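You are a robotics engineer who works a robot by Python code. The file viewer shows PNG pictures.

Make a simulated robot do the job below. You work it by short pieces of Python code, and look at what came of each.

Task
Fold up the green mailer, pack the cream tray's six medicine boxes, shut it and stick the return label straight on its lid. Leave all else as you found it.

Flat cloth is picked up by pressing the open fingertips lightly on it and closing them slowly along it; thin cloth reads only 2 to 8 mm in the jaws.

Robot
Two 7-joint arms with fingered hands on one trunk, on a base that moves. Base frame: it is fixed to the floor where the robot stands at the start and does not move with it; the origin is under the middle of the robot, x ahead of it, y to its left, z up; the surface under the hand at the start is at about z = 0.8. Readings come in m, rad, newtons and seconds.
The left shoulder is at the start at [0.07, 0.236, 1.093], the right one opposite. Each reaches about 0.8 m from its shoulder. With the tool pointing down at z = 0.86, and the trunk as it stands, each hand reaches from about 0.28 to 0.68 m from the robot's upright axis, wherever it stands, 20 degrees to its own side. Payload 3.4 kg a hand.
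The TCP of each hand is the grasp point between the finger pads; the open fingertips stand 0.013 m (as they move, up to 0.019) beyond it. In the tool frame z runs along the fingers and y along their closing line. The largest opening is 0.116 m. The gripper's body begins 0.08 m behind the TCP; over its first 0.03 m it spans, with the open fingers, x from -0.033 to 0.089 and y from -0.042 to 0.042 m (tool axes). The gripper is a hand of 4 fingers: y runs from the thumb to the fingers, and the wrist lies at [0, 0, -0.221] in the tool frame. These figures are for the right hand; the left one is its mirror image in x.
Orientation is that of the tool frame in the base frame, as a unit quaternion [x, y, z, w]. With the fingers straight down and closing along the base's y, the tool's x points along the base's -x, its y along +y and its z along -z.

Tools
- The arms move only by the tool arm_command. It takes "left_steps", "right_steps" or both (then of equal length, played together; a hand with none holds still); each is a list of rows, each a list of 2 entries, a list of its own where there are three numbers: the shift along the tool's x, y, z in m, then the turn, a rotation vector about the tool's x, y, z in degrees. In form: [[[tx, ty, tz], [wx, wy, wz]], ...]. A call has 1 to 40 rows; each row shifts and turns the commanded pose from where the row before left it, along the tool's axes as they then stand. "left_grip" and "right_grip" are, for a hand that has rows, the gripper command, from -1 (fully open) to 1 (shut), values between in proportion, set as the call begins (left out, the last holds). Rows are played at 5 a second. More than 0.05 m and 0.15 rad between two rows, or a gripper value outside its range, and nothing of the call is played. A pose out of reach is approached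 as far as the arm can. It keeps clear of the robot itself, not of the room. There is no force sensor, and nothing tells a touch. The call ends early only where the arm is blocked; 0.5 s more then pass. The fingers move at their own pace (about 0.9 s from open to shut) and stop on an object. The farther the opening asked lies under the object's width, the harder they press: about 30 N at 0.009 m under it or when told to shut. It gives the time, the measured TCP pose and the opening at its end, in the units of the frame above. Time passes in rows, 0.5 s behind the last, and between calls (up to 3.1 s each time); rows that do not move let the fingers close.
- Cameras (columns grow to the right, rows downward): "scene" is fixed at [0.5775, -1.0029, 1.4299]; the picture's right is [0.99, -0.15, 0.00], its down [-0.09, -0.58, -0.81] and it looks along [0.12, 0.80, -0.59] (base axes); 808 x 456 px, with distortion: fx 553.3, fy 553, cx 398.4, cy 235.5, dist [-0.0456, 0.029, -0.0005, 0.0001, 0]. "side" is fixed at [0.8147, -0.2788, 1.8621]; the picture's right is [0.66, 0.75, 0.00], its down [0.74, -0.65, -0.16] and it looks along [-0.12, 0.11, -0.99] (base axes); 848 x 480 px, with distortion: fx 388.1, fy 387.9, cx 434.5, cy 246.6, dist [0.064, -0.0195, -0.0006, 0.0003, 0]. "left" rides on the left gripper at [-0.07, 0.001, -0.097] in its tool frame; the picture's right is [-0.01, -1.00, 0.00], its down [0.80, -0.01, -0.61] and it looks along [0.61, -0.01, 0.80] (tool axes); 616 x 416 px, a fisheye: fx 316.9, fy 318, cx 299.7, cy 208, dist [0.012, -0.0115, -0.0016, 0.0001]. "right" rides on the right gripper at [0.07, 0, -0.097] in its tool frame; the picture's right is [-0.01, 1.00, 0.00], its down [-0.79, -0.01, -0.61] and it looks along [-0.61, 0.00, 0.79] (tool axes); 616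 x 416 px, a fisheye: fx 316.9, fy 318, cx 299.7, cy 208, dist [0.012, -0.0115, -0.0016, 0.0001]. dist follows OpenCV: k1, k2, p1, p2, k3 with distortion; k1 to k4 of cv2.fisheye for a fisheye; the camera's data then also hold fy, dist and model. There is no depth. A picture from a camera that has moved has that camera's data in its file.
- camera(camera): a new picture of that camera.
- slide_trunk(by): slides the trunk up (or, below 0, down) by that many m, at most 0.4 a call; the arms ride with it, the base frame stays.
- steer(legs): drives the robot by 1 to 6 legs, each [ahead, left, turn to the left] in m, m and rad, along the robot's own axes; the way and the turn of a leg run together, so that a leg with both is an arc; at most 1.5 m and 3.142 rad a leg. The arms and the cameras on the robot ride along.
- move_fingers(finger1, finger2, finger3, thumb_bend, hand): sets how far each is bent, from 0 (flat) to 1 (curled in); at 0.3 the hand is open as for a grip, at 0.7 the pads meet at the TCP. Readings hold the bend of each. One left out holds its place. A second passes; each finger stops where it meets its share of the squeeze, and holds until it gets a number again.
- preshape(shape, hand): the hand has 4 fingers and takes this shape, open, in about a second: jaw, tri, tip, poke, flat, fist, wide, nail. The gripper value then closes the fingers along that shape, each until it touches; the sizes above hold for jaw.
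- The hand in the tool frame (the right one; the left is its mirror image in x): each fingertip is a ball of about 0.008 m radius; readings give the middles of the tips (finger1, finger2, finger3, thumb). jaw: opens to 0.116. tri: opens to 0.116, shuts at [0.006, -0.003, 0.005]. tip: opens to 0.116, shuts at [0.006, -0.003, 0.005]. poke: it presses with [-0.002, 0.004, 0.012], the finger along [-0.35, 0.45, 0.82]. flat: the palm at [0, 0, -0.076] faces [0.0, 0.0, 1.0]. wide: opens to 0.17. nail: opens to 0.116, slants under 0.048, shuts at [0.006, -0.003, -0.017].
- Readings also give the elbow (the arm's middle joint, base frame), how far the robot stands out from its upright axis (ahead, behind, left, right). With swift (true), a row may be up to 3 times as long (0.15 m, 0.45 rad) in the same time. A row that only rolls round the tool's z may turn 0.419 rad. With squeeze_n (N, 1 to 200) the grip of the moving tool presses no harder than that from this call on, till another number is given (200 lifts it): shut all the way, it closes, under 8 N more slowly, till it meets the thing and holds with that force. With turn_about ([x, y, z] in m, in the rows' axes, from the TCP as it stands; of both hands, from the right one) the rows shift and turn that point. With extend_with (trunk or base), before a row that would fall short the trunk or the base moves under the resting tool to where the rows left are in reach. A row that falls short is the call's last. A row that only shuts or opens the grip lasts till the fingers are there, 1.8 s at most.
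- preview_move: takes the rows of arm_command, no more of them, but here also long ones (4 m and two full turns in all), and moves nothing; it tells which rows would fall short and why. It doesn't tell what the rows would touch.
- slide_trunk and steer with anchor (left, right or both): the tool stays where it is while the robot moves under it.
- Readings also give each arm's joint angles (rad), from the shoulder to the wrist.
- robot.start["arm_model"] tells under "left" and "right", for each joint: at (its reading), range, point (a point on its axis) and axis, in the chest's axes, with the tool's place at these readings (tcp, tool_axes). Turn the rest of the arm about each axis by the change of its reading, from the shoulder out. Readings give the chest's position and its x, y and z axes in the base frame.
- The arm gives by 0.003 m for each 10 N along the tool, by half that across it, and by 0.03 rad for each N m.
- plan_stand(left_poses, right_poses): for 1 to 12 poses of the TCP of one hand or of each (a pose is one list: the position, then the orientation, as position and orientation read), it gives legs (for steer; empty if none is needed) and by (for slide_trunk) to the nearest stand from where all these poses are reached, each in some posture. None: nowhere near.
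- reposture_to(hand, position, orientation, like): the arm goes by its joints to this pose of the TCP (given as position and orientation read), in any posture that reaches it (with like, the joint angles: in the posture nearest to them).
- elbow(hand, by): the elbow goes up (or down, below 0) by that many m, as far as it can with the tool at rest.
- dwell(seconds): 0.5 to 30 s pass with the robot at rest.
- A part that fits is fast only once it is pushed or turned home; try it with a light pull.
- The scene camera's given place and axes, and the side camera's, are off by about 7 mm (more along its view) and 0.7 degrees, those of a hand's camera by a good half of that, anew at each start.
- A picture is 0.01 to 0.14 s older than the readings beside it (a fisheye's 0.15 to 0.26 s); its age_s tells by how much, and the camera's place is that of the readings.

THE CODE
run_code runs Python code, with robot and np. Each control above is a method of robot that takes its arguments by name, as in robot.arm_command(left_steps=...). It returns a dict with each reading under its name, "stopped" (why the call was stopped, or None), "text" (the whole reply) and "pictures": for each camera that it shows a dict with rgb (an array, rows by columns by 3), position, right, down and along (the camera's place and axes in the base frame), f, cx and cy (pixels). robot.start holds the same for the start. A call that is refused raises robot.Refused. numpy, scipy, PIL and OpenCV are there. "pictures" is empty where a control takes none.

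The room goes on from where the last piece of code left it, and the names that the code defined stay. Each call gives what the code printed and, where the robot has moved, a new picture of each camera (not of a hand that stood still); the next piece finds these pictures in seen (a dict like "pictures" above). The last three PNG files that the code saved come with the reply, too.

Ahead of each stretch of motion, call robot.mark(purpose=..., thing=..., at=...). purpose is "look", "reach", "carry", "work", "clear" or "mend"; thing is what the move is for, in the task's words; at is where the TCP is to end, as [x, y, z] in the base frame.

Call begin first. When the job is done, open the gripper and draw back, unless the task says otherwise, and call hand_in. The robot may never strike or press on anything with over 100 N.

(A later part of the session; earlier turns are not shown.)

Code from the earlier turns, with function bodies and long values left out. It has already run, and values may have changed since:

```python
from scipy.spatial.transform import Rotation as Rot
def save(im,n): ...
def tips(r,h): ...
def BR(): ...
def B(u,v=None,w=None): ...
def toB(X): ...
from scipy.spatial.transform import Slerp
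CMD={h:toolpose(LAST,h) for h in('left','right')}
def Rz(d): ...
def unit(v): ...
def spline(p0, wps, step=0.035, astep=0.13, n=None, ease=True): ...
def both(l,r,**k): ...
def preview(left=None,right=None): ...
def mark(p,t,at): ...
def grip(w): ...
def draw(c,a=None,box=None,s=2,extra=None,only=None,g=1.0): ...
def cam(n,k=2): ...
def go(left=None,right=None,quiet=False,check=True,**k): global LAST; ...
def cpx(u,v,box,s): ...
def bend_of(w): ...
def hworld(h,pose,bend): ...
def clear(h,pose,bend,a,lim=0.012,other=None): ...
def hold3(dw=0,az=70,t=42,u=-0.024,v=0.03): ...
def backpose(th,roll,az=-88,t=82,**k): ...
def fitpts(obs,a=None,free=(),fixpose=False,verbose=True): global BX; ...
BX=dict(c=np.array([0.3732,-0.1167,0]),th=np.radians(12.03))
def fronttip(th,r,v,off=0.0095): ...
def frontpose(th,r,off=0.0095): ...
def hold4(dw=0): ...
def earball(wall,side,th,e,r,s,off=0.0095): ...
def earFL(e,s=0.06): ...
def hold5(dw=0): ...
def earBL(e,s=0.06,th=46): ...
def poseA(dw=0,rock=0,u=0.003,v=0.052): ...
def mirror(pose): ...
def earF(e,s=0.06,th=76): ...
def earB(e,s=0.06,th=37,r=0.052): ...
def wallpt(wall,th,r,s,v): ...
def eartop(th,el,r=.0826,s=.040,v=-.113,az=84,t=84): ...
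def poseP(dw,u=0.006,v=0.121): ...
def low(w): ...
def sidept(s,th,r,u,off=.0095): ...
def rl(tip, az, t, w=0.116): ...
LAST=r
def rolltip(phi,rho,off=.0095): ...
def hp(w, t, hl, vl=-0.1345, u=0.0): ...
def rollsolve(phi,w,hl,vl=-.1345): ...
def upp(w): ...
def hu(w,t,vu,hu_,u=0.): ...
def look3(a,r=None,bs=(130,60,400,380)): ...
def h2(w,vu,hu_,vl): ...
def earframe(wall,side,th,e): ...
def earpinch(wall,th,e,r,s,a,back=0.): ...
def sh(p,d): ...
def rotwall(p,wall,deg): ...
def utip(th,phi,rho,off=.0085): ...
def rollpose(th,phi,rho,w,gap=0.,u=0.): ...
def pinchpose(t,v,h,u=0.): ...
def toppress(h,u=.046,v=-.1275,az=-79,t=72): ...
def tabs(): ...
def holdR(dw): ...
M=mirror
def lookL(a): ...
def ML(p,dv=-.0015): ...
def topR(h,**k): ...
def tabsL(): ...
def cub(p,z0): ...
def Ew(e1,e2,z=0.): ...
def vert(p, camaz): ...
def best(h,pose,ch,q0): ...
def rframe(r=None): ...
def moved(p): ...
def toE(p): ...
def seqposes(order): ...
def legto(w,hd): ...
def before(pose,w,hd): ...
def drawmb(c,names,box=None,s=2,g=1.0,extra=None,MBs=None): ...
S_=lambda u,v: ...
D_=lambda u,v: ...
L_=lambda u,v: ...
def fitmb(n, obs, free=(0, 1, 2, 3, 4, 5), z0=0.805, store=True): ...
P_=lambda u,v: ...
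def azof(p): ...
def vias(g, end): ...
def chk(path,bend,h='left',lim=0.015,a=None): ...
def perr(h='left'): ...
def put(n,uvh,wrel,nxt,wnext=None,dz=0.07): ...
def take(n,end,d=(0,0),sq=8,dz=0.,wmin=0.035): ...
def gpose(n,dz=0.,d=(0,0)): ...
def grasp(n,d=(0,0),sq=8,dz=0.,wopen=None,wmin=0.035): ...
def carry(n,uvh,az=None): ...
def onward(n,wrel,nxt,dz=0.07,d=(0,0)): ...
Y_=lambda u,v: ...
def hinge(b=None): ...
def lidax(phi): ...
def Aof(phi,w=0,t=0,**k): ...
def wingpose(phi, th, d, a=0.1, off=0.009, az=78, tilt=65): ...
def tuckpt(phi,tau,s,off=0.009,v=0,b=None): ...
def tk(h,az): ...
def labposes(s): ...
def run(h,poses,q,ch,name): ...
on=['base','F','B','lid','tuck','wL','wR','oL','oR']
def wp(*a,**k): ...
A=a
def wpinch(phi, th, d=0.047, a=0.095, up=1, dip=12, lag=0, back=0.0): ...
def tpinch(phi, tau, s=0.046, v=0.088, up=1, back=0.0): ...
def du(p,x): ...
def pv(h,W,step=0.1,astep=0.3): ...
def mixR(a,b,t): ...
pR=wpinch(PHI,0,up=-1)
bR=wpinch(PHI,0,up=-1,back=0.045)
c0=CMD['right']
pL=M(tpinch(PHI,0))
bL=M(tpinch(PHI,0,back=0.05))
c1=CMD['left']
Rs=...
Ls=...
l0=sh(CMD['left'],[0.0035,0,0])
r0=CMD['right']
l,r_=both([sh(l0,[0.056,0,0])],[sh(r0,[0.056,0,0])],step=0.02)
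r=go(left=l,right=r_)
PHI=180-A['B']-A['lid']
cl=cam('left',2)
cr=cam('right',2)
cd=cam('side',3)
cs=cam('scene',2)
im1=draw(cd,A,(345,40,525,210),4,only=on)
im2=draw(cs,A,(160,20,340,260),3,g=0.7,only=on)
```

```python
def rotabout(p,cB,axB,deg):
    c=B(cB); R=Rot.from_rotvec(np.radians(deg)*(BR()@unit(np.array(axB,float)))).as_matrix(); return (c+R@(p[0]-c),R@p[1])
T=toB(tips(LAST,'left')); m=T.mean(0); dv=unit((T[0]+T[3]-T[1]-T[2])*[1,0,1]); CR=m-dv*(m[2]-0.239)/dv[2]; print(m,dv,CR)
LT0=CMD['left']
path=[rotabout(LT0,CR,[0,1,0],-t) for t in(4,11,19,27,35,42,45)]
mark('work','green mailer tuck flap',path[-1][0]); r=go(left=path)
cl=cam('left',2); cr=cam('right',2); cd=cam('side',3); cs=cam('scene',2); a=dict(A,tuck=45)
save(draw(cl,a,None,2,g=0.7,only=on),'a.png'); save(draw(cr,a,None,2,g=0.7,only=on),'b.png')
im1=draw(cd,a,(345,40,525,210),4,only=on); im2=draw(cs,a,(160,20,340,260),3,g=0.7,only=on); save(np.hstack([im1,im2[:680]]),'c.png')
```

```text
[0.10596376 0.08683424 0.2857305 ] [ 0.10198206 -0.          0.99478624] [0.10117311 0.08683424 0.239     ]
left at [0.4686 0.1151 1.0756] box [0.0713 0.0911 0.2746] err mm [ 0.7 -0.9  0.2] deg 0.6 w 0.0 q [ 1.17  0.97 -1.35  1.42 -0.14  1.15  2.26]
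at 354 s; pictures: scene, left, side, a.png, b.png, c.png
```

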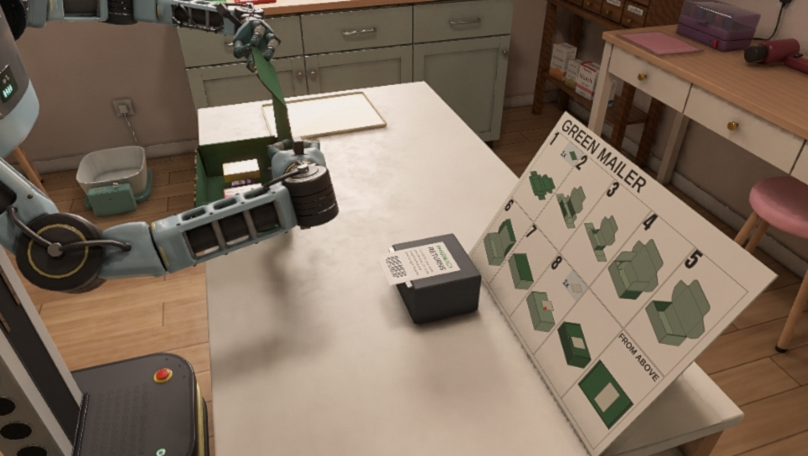

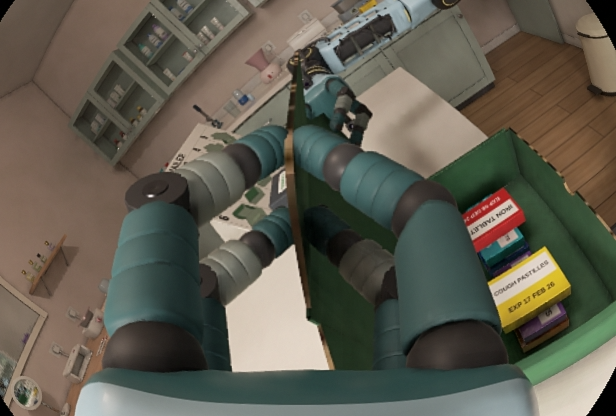

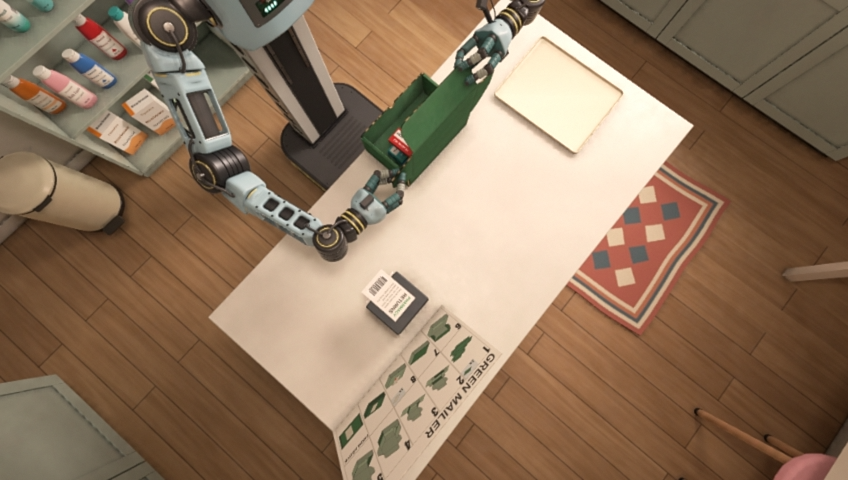

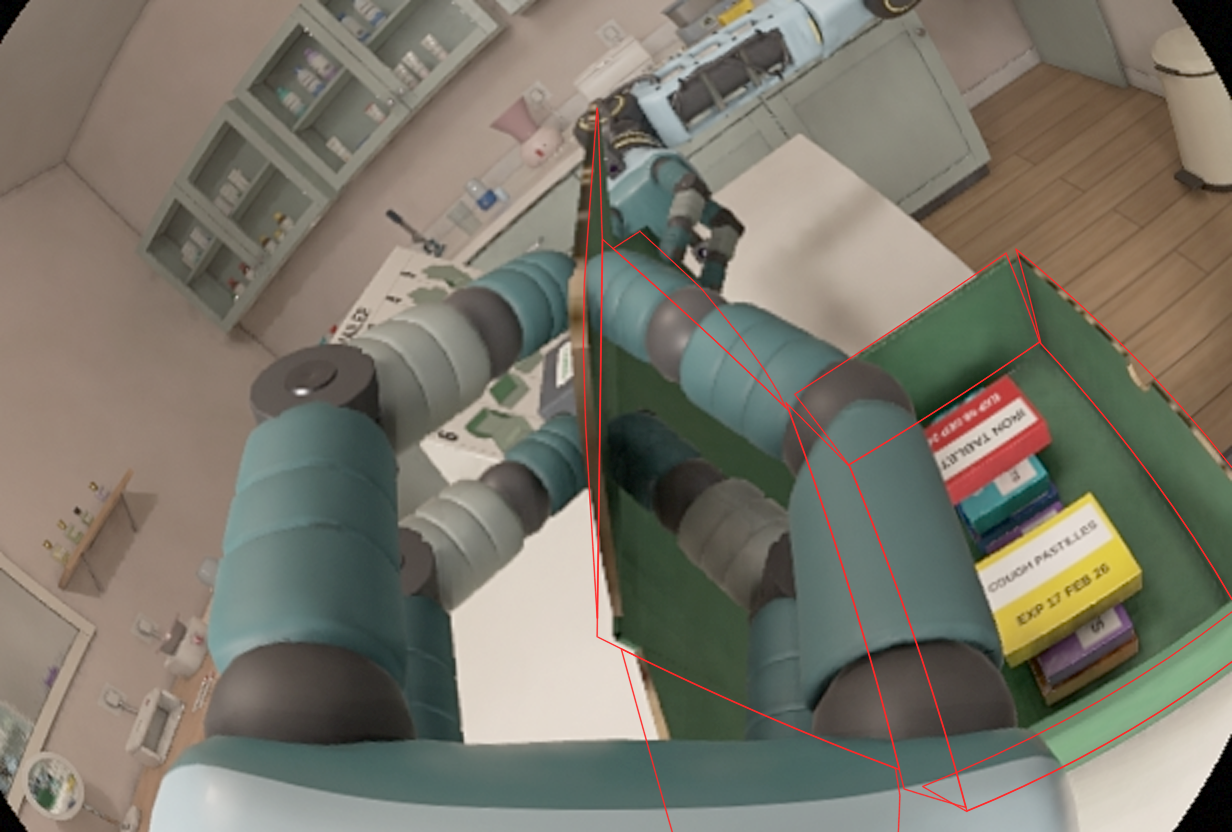

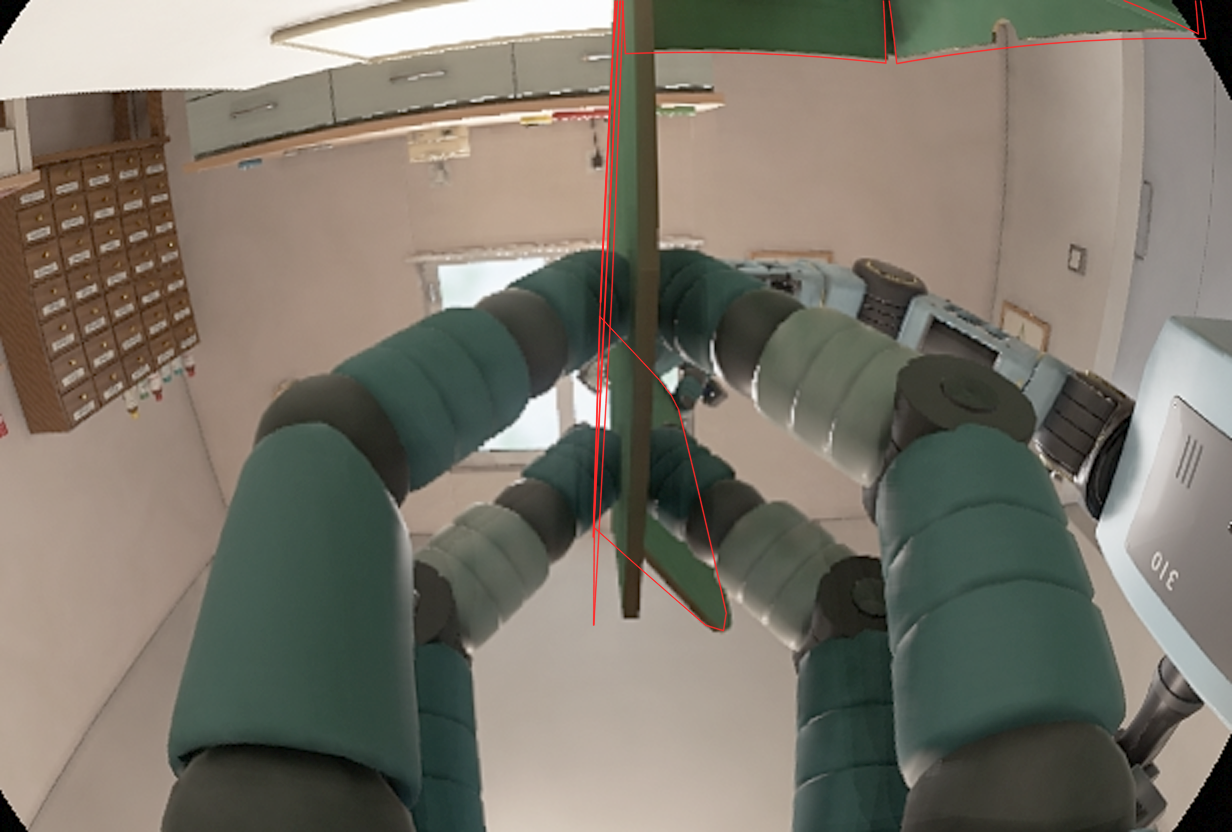

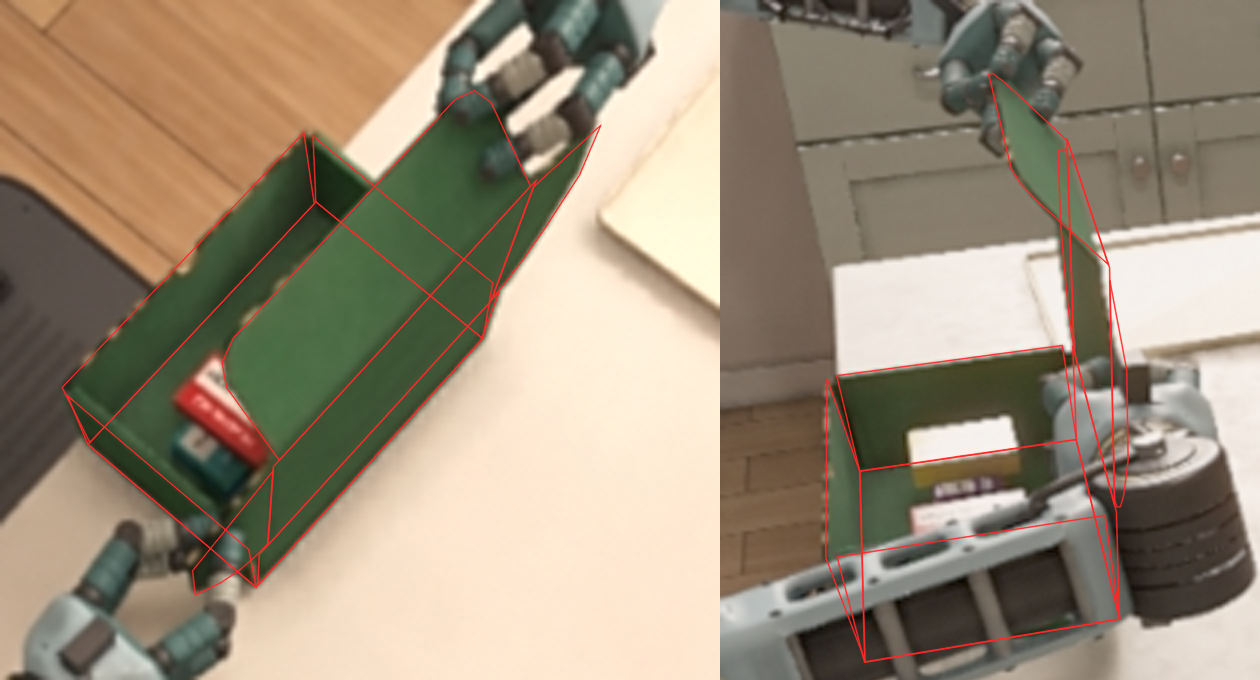

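```python
path=[rotabout(LT0,CR,[0,1,0],-t) for t in(50,58,66,74,82,90,97,102)]
mark('work','green mailer tuck flap',path[-1][0]); r=go(left=path)
cl1=cam('left',1); cs1=cam('scene',1)
PHI=94.8; A.update(B=85.2,lid=0.0)
c1=CMD['left']; pL=M(wpinch(PHI,0,up=-1)); bL=M(wpinch(PHI,0,up=-1,back=0.05))
Ls=[sh(c1,[-0.008,0.05,0.002]),(sh(c1,[-0.005,0.115,-0.012])[0],mixR(c1[1],bL[1],0.2)),(sh(bL,[-0.012,0.006,0.012])[0],mixR(c1[1],bL[1],0.8)),bL,pL]
l=[c1]+spline(c1,Ls,step=0.035); chk(l,bend_of(0.085),'left',0.006,a=dict(A,tuck=55))
mark('reach','green mailer left lid wing',pL[0]); r=go(left=l,left_grip=grip(0.085))
cl=cam('left',2); cr=cam('right',2); cd=cam('side',3); cs=cam('scene',2); a=dict(A,tuck=58)
save(np.hstack([draw(cl1,dict(A,tuck=100),None,1,g=0.7,only=on),draw(cr,a,None,1,g=0.7,only=on)]),'a.png'); save(draw(cl,a,None,2,g=0.7,only=on),'b.png')
im1=draw(cd,a,(345,40,525,210),4,only=on); im2=draw(cs,a,(160,20,340,260),3,g=0.7,only=on); save(np.hstack([im1,im2[:680]]),'c.png')
```

```text
left at [0.4512 0.1128 1.0338] box [0.0538 0.0912 0.2328] err mm [-1.1 -0.8  0.2] deg 0.4 w 0.0 q [ 0.94  0.96 -1.15  1.44 -0.27  1.16  1.25]
0 [0.055 0.092 0.233] lid~f3.1 4; wL~f3.0 2; wL~f3.1 3; tuck~f2.tip 6; tuck~f2.2 6
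1 [0.051 0.111 0.234] tuck~f2.tip 4; tuck~f2.2 5
rows 16 forearm clearance 0.095
left at [0.4831 0.1924 0.9776] box [0.096  0.1658 0.1766] err mm [ 0.5  0.9 -0.1] deg 0.2 w 0.0851 q [ 0.96  0.8  -1.02  0.98 -0.59  1.48 -0.05]
at 361 s; pictures: scene, left, side, a.png, b.png, c.png
```

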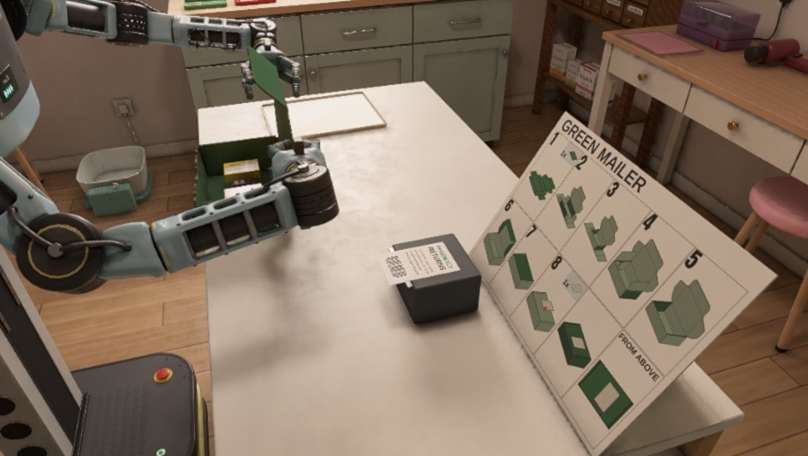

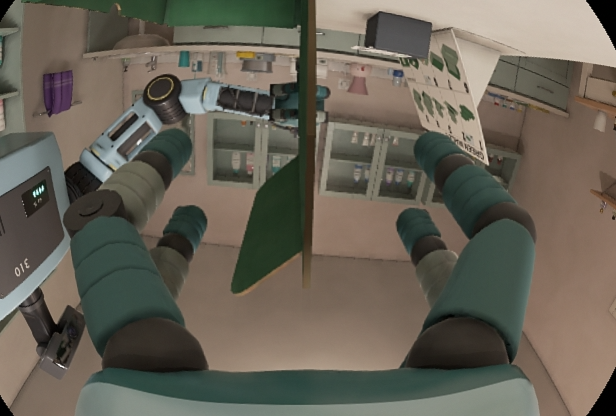

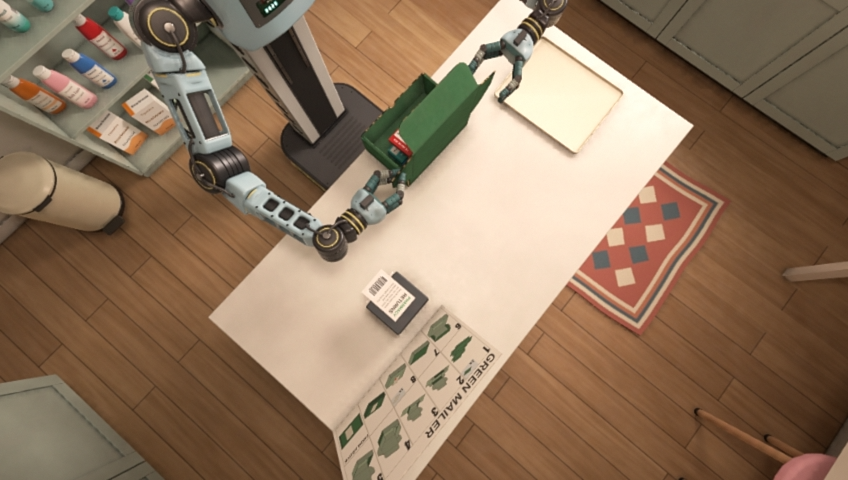

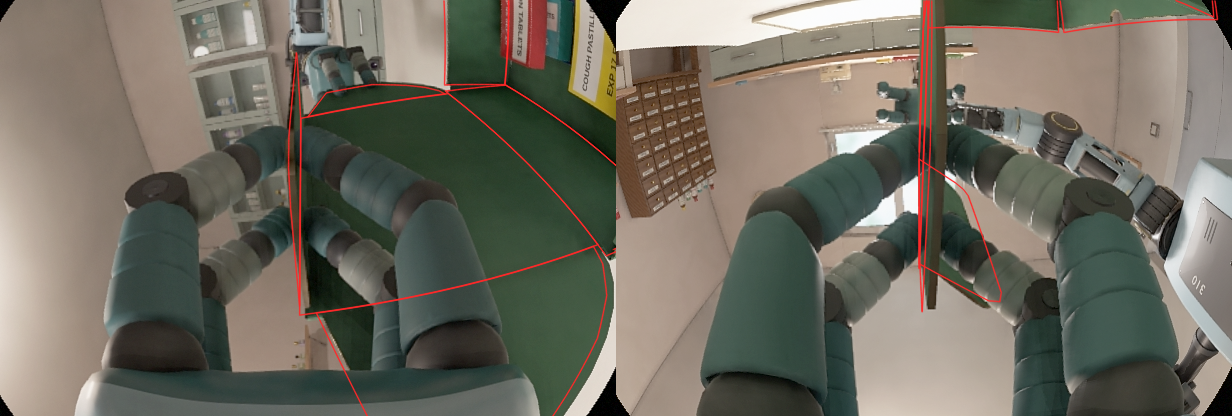

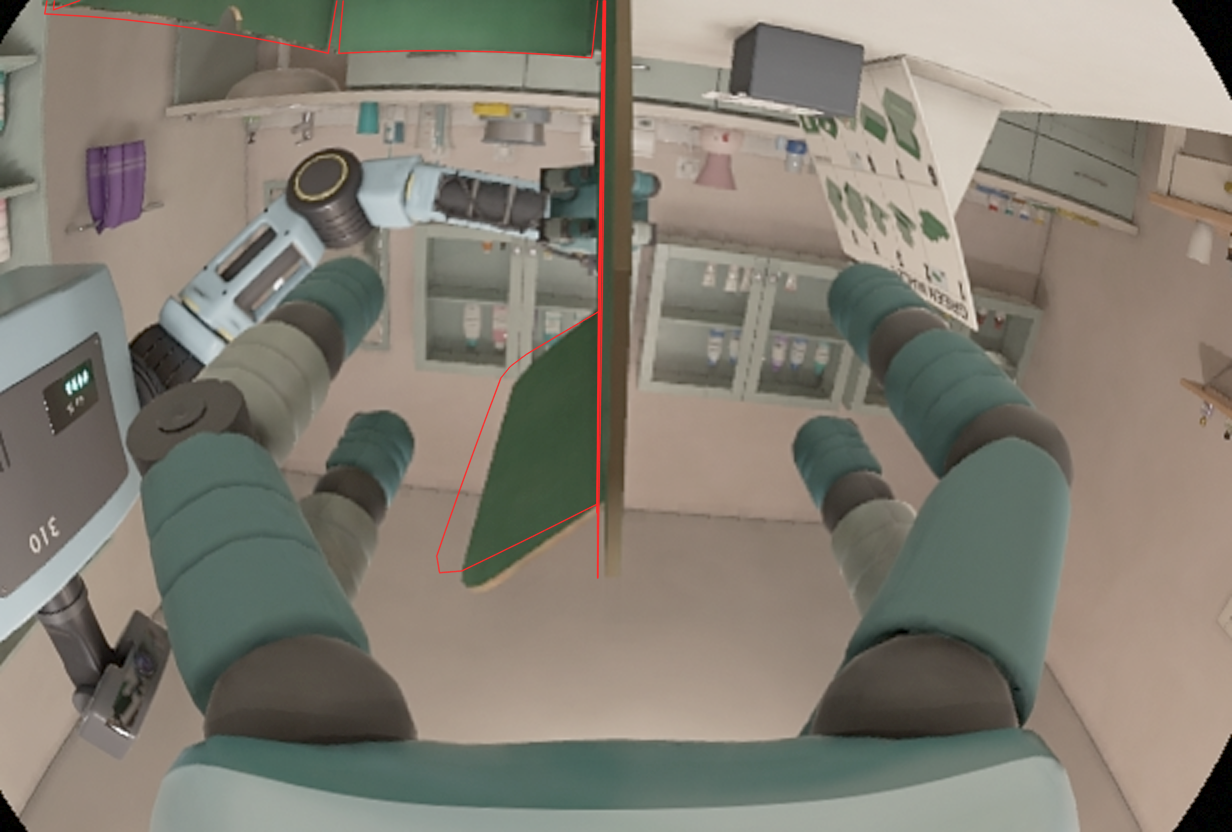

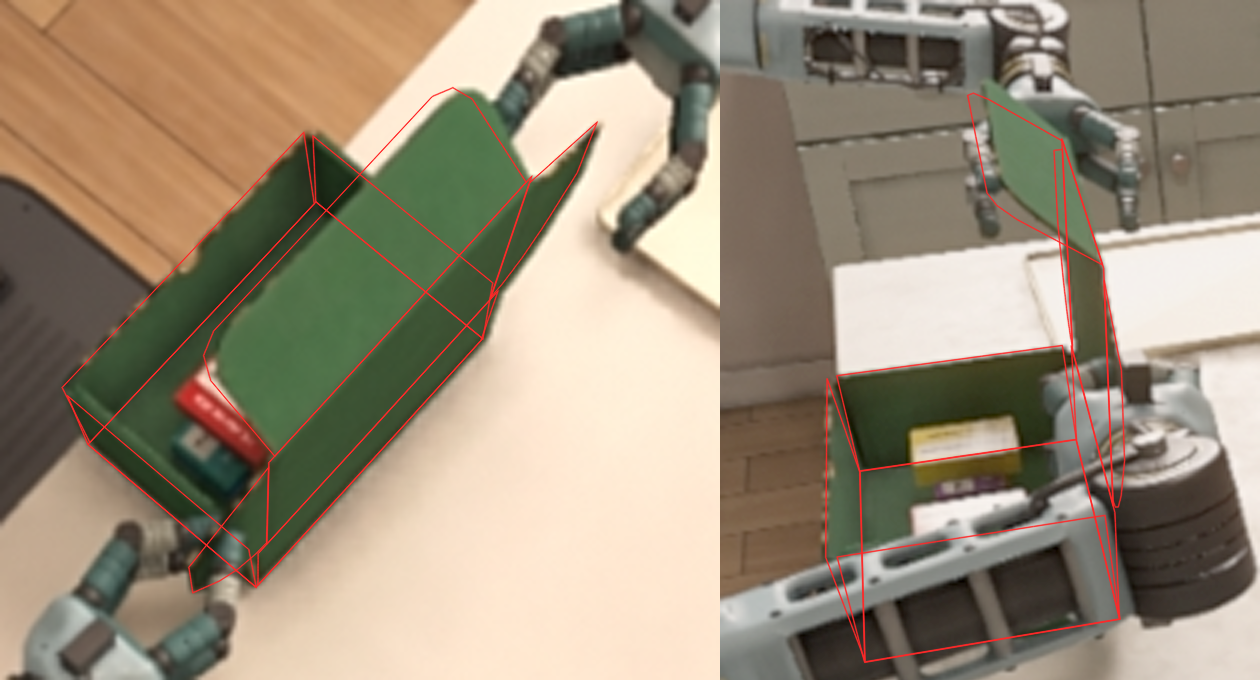

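```python
A['tuck']=48; ea,en=lidax(PHI)
l0=sh(CMD['left'],[0.0005,0,0]); r0=CMD['right']
def wfold(p0,s,t,lag,x):
    c=hinge()+0.095*ea+[0,s*0.114,0]; p=rotabout(p0,c,ea,s*t); tp=toB(p[0]+p[1][:,2]*0.004); p=rotabout(p,tp,ea,-s*lag); return sh(p,[x,0,0])
TS=[3,9,16,24,32,40,48,56,64,72,80,88,95,99,101]
l=[wfold(l0,1,t,0.12*t*t/101,0.035*t/101) for t in TS]; r_=[wfold(r0,-1,t,0.12*t*t/101,0.035*t/101) for t in TS]
for t,a_,b_ in list(zip(TS,l,r_))[::4]+[(TS[-1],l[-1],r_[-1])]:
    x=[-0.035*t/101,0,0]; print(t,np.round(toB(sh(b_,x)[0]),3),clear('right',sh(b_,x),0.69,dict(A,wR=t,wL=t),0.012,other=('left',sh(a_,x),0.69)))
mark('reach','green mailer left lid wing',l0[0])
r=go(left=[l0],left_grip=1,squeeze_n=16,quiet=True)
if r['left_width']>0.006: r=go(left=[l0],quiet=True)
print(r['left_width'],np.round(toB(tips(r,'left')),4))
if r['left_width']>0.008: raise RuntimeError('not closed')
mark('work','green mailer lid wings',r_[-1][0]); r=go(left=l,right=r_)
BX['c']=BX['c']+0.035*BR()[:,0]
cl=cam('left',2); cr=cam('right',2); cd=cam('side',3); cs=cam('scene',2); a=dict(A,wL=98,wR=98)
save(draw(cl,a,None,2,g=0.7,only=on),'a.png'); save(draw(cr,a,None,2,g=0.7,only=on),'b.png')
im1=draw(cd,a,(345,40,525,210),4,only=on); im2=draw(cs,a,(160,20,340,260),3,g=0.7,only=on); save(np.hstack([im1,im2[:680]]),'c.png')
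```

```text
3 [ 0.091 -0.165  0.177] wR~f3.tip -1; wR~f4.tip -0
32 [ 0.067 -0.156  0.179] wR~f3.tip -2; wR~f4.tip -0
64 [ 0.049 -0.135  0.181] wR~f3.tip -2; wR~f4.tip 0
95 [ 0.045 -0.109  0.181] wR~f3.tip -2; wR~f4.tip 0
101 [ 0.046 -0.103  0.181] wR~f3.tip -3; wR~f4.tip 0
0.0003 [[0.0874 0.1646 0.155 ]
 [0.091  0.1567 0.1925]
 [0.1036 0.1568 0.1908]
 [0.1011 0.1646 0.154 ]]
left at [0.4732 0.1344 0.983 ] box [0.0784 0.1097 0.182 ] err mm [-2.1  4.1  1. ] deg 0.2 w 0.0016 q [ 0.93  0.92 -1.46  2.27 -0.26 -1.31 -0.01]
right at [ 0.5027 -0.0781  0.9807] box [ 0.0794 -0.1049  0.1797] err mm [-1.6 -1.5 -1.4] deg 0.6 w 0.0003 q [ 0.73  0.59 -1.28  2.16 -0.37 -1.47 -0.24]
at 370 s; pictures: scene, right, left, side, a.png, b.png, c.png
```

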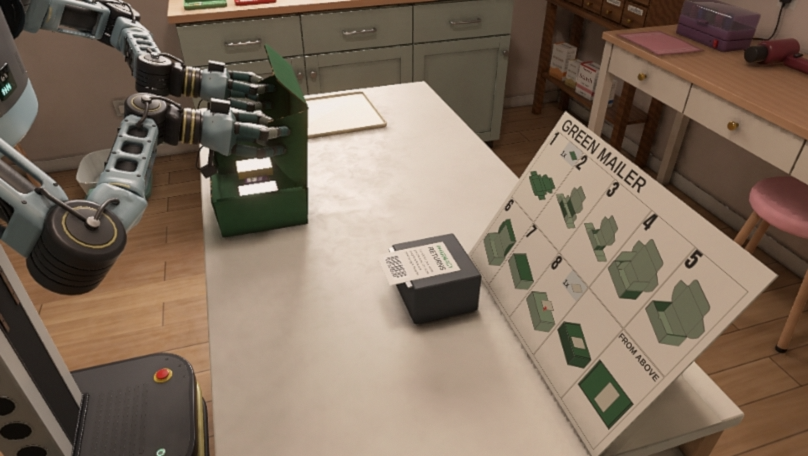

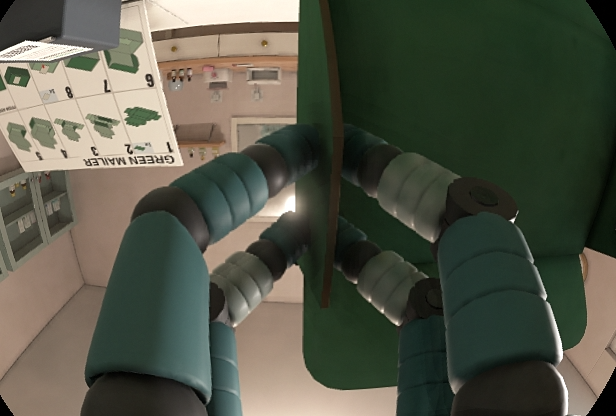

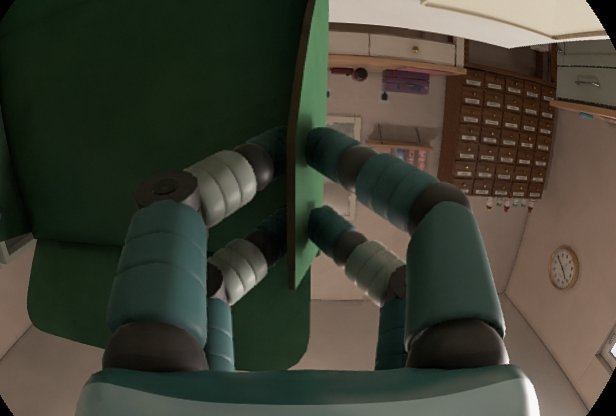

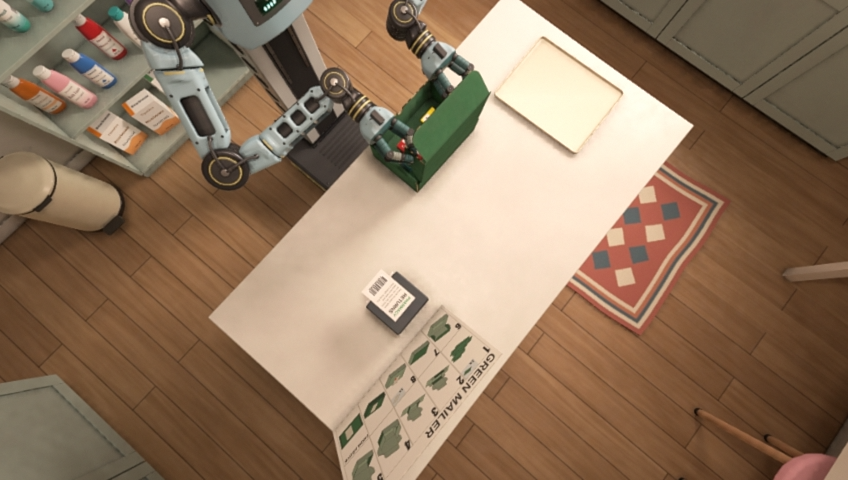

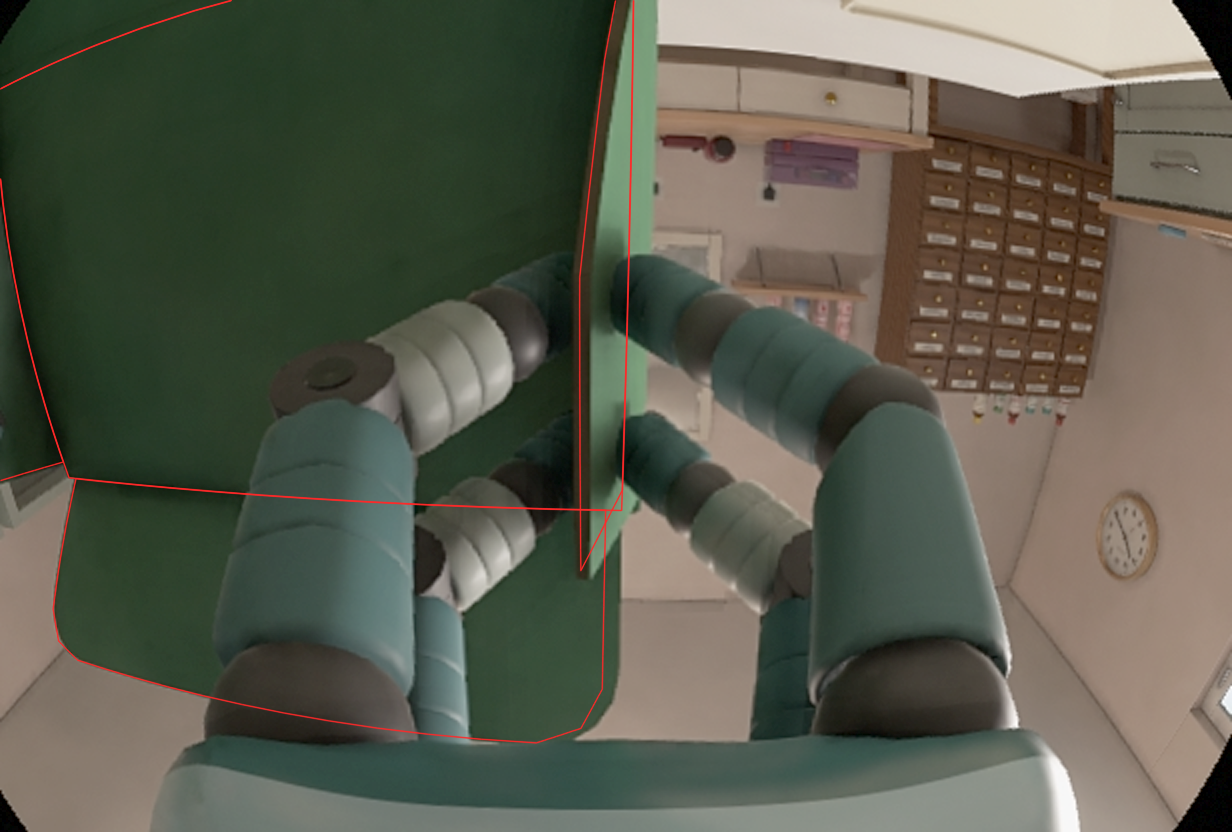

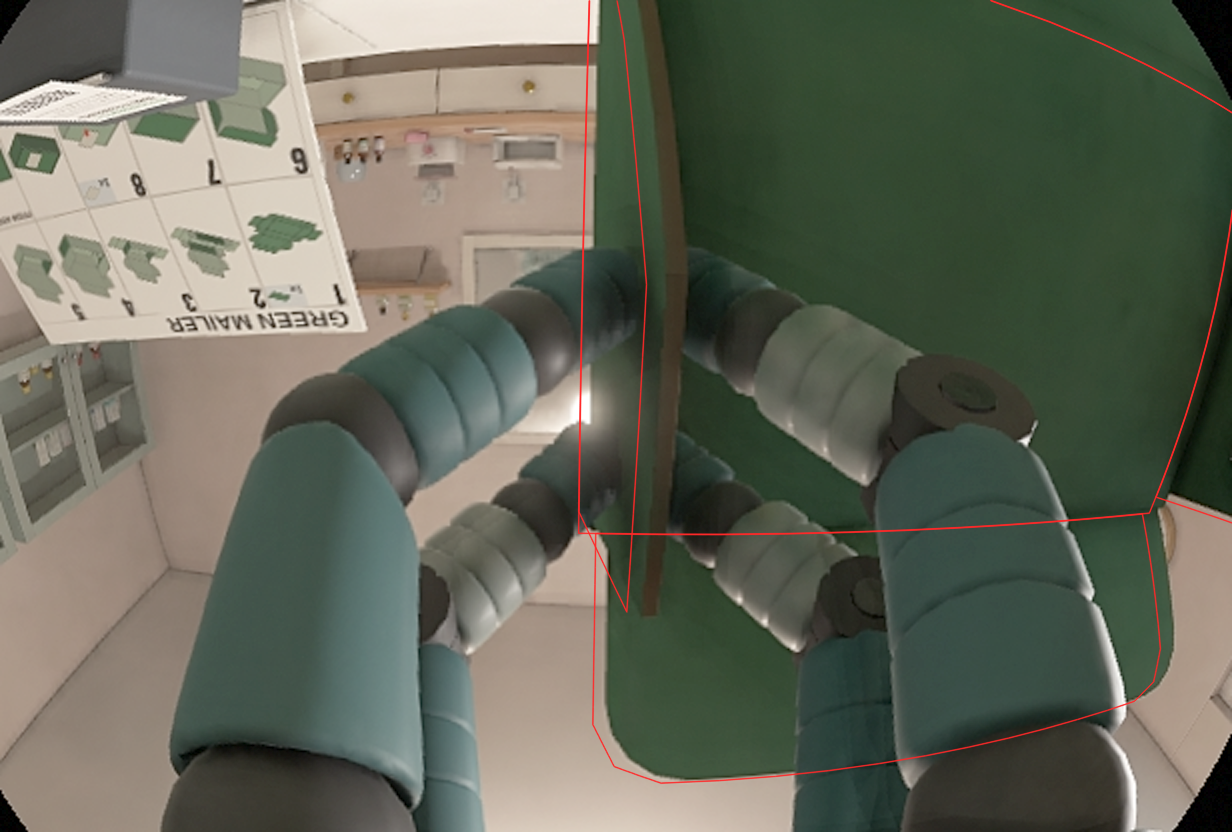

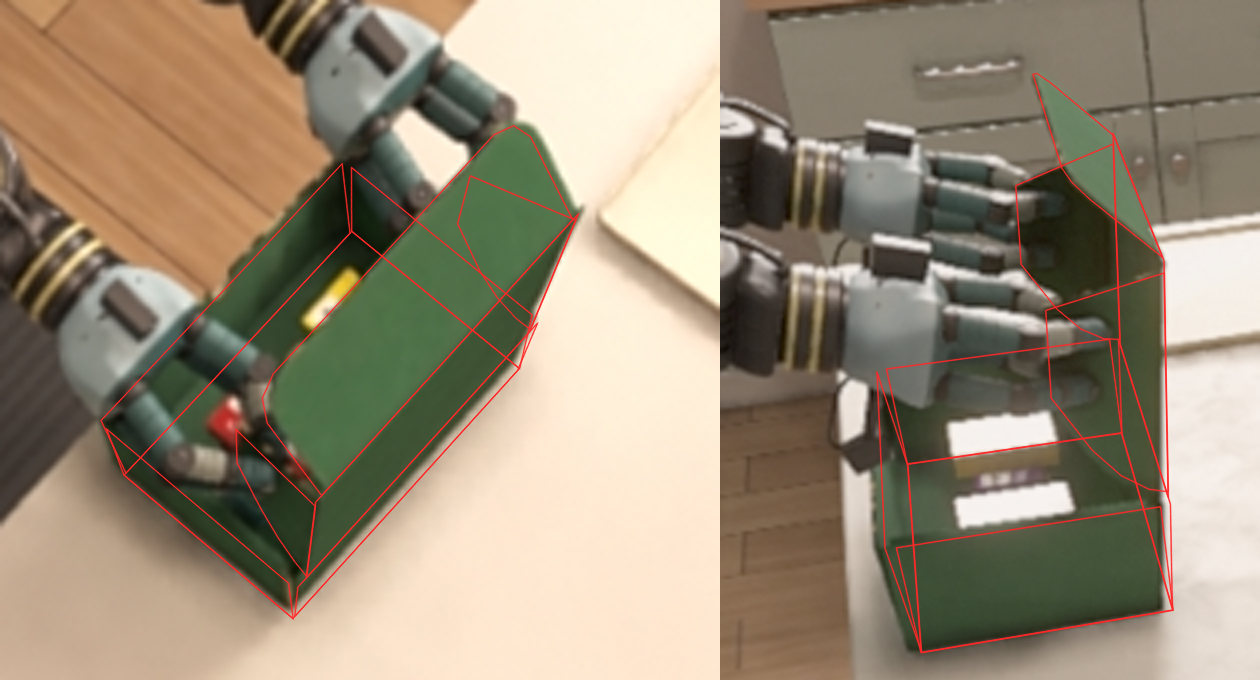

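```python
S2=lambda u,v:np.ravel(cpx(u-720,v,(160,20),3)); D2=lambda u,v:np.ravel(cpx(u,v,(345,40),4))
A.update(wL=99,wR=99)
A=fitpts([(cs,S2(910,651),'oR',0),(cs,S2(1163,610),'oR',3),(cs,S2(1163,262),'lid',1),(cd,D2(292,608),'oR',3),(cd,D2(582,211),'lid',2),(cl,L_(586,578),'wL',5),(cl,L_(638,508),'lid',2),(cl,L_(70,477),'lid',1),(cr,L_(650,614),'wR',5),(cr,L_(1160,510),'lid',2)],A,free=('B','wL','wR'))
PHI=180-A['B']-A['lid']; print(PHI,toE(BX['c']))
ea,en=lidax(PHI)
PV={}
for h in('left','right'):
    T=toB(tips(LAST,h)); m=(T[1]+T[2])/2; PV[h]=m; print(h,np.round(T,4).tolist(),'a %.4f d %.4f'%((m-hinge())@ea,(m-hinge())@en))
def lower(h,p0,phi,b=88.5,x=0.,pre=0.):
    m=PV[h]; a_=(m-hinge())@ea; d_=(m-hinge())@en; e1,e2=lidax(phi); f=min(1,(PHI-phi)/8); bb=A['B']+(b-A['B'])*f
    t=hinge(bb)+a_*e1+d_*e2; dd=t-m; dd[1]=0; return sh(p0,dd+[x,0,-pre])
for phi in(85,70,55,45,42):
    p=lower('right',CMD['right'],phi); q=lower('left',CMD['left'],phi); a=Aof(phi,99,48,B=88.5)
    print(phi,np.round(toB(p[0]),3),clear('right',p,[0.55,0.69,0.69,0.55],a,0.014,other=('left',q,0.6)))
l=[lower('left',CMD['left'],f) for f in np.arange(90,44,-5)]; r_=[lower('right',CMD['right'],f) for f in np.arange(90,44,-5)]; preview(l,r_)
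```

```text
pose [0.438  0.0228 0.    ] 7.75 {'F': 85.0, 'B': 83.7, 'lid': 0.0, 'eFL': 90.0, 'eFR': 90.0, 'eBL': 90.0, 'eBR': 90.0, 'oR': 90.0, 'iR': 180.0, 'oL': 90.0, 'iL': 180.0, 'wL': 100.2, 'wR': 98.4, 'tuck': 48.0} res mm [0.5 1.4 2.1 1.7 1.7 0.2 1.4 1.6 0.9 2.3]
96.25516566588854 [ 0.4366055  -0.04219808]
left [[0.0481, 0.0983, 0.163], [0.0589, 0.1011, 0.1985], [0.0595, 0.1141, 0.199], [0.0469, 0.1118, 0.1623]] a 0.1137 d 0.0429
right [[0.05, -0.101, 0.1603], [0.0602, -0.1019, 0.1965], [0.061, -0.1148, 0.1961], [0.0491, -0.1135, 0.1599]] a 0.1114 d 0.0412
85 [ 0.024 -0.107  0.174] wR~f3.tip -0; wR~f2.tip 2
70 [-0.003 -0.107  0.157] wR~f3.tip -1; wR~f2.tip 2
55 [-0.023 -0.107  0.134] wR~f3.tip -1; wR~f2.tip 2
45 [-0.034 -0.107  0.116] wR~f3.tip -1; wR~f2.tip 2; oR~f4.tip 13
42 [-0.036 -0.107  0.11 ] F~f1.0 11; F~f1.1 13; eFR~f4.tip 12; wR~f3.tip -1; wR~f2.tip 2; oR~f4.tip 9; oR~f4.2 11; iR~f4.tip 14
every row is in reach
left fingertips at the last pose, as now bent (base frame): [[0.389, 0.112, 0.895], [0.4, 0.115, 0.931], [0.398, 0.128, 0.931], [0.387, 0.124, 0.895]]
right fingertips at the last pose, as now bent (base frame): [[0.418, -0.08, 0.896], [0.428, -0.08, 0.933], [0.431, -0.092, 0.933], [0.419, -0.093, 0.897]]
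at 370 s; pictures: scene, side
```

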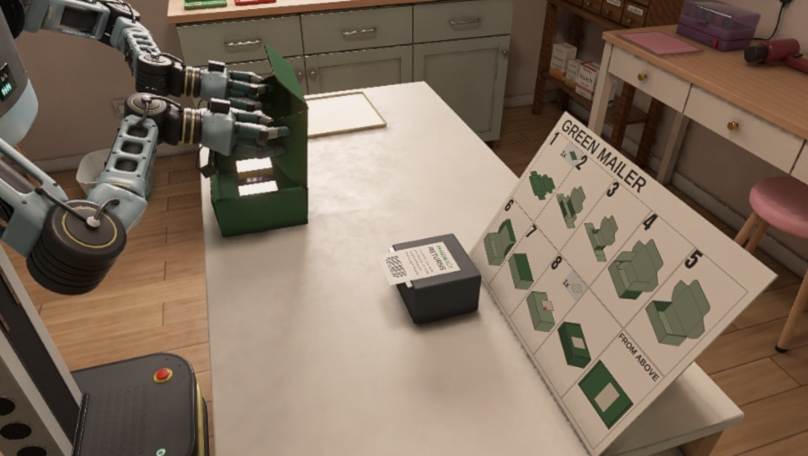

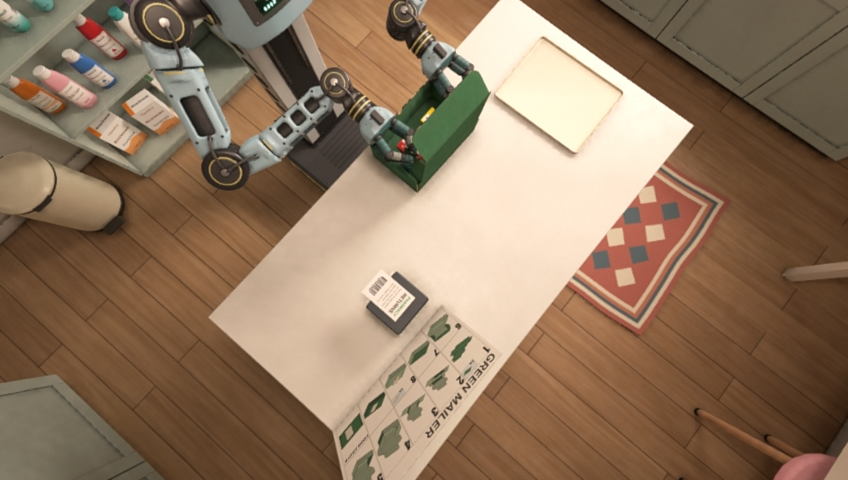

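```python
LW0,RW0=CMD['left'],CMD['right']
mark('work','green mailer lid',lower('right',RW0,45)[0])
for h in('right','left'):
    r=robot.move_fingers(finger1=0.53,thumb_bend=0.53,hand=h); LAST=r; print(h,r[h+'_bend'],np.round(toB(tips(r,h)),4).tolist())
if min(min(r[h+'_bend'][1:3]) for h in('left','right'))<0.65: raise RuntimeError('pinch lost')
FS=[94,90,85,80,75,72]
l=[sh(lower('left',LW0,f,pre=0.0015),[0,-0.0012,0]) for f in FS]; r_=[sh(lower('right',RW0,f,pre=0.0005),[0,0.0012,0]) for f in FS]
r=go(left=l,right=r_,squeeze_n=10); print(r['left_bend'],r['right_bend'])
cl=cam('left',2); cr=cam('right',2); cd=cam('side',3); cs=cam('scene',2); a=Aof(72,100,48,B=88.5)
save(draw(cl,a,None,2,g=0.7,only=on),'a.png'); save(draw(cr,a,None,2,g=0.7,only=on),'b.png')
im1=draw(cd,a,(345,40,525,210),4,only=on); im2=draw(cs,a,(160,20,340,260),3,g=0.7,only=on); save(np.hstack([im1,im2[:680]]),'c.png')
```

```text
right [0.61, 0.71, 0.7, 0.55] [[0.0495, -0.0861, 0.1595], [0.0605, -0.1007, 0.1965], [0.0609, -0.1146, 0.1972], [0.0498, -0.1376, 0.161]]
left [0.62, 0.71, 0.69, 0.5] [[0.0483, 0.0847, 0.1626], [0.06, 0.0988, 0.1981], [0.0613, 0.1124, 0.198], [0.0497, 0.1399, 0.1628]]
left at [0.4225 0.1246 0.96  ] box [-0.0017  0.103   0.159 ] err mm [-1.4  2.4  1.9] deg 0.5 w 0.0506 q [ 0.82  0.94 -1.54  2.38 -0.44 -1.4   0.03]
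right at [ 0.4523 -0.0822  0.9607] box [-0.     -0.106   0.1597] err mm [-0.7  0.   0.6] deg 0.3 w 0.0461 q [ 0.63  0.61 -1.37  2.25 -0.52 -1.54 -0.2 ]
[0.55, 0.72, 0.68, 0.5] [0.54, 0.71, 0.69, 0.55]
at 374 s; pictures: scene, right, left, side, a.png, b.png, c.png
```

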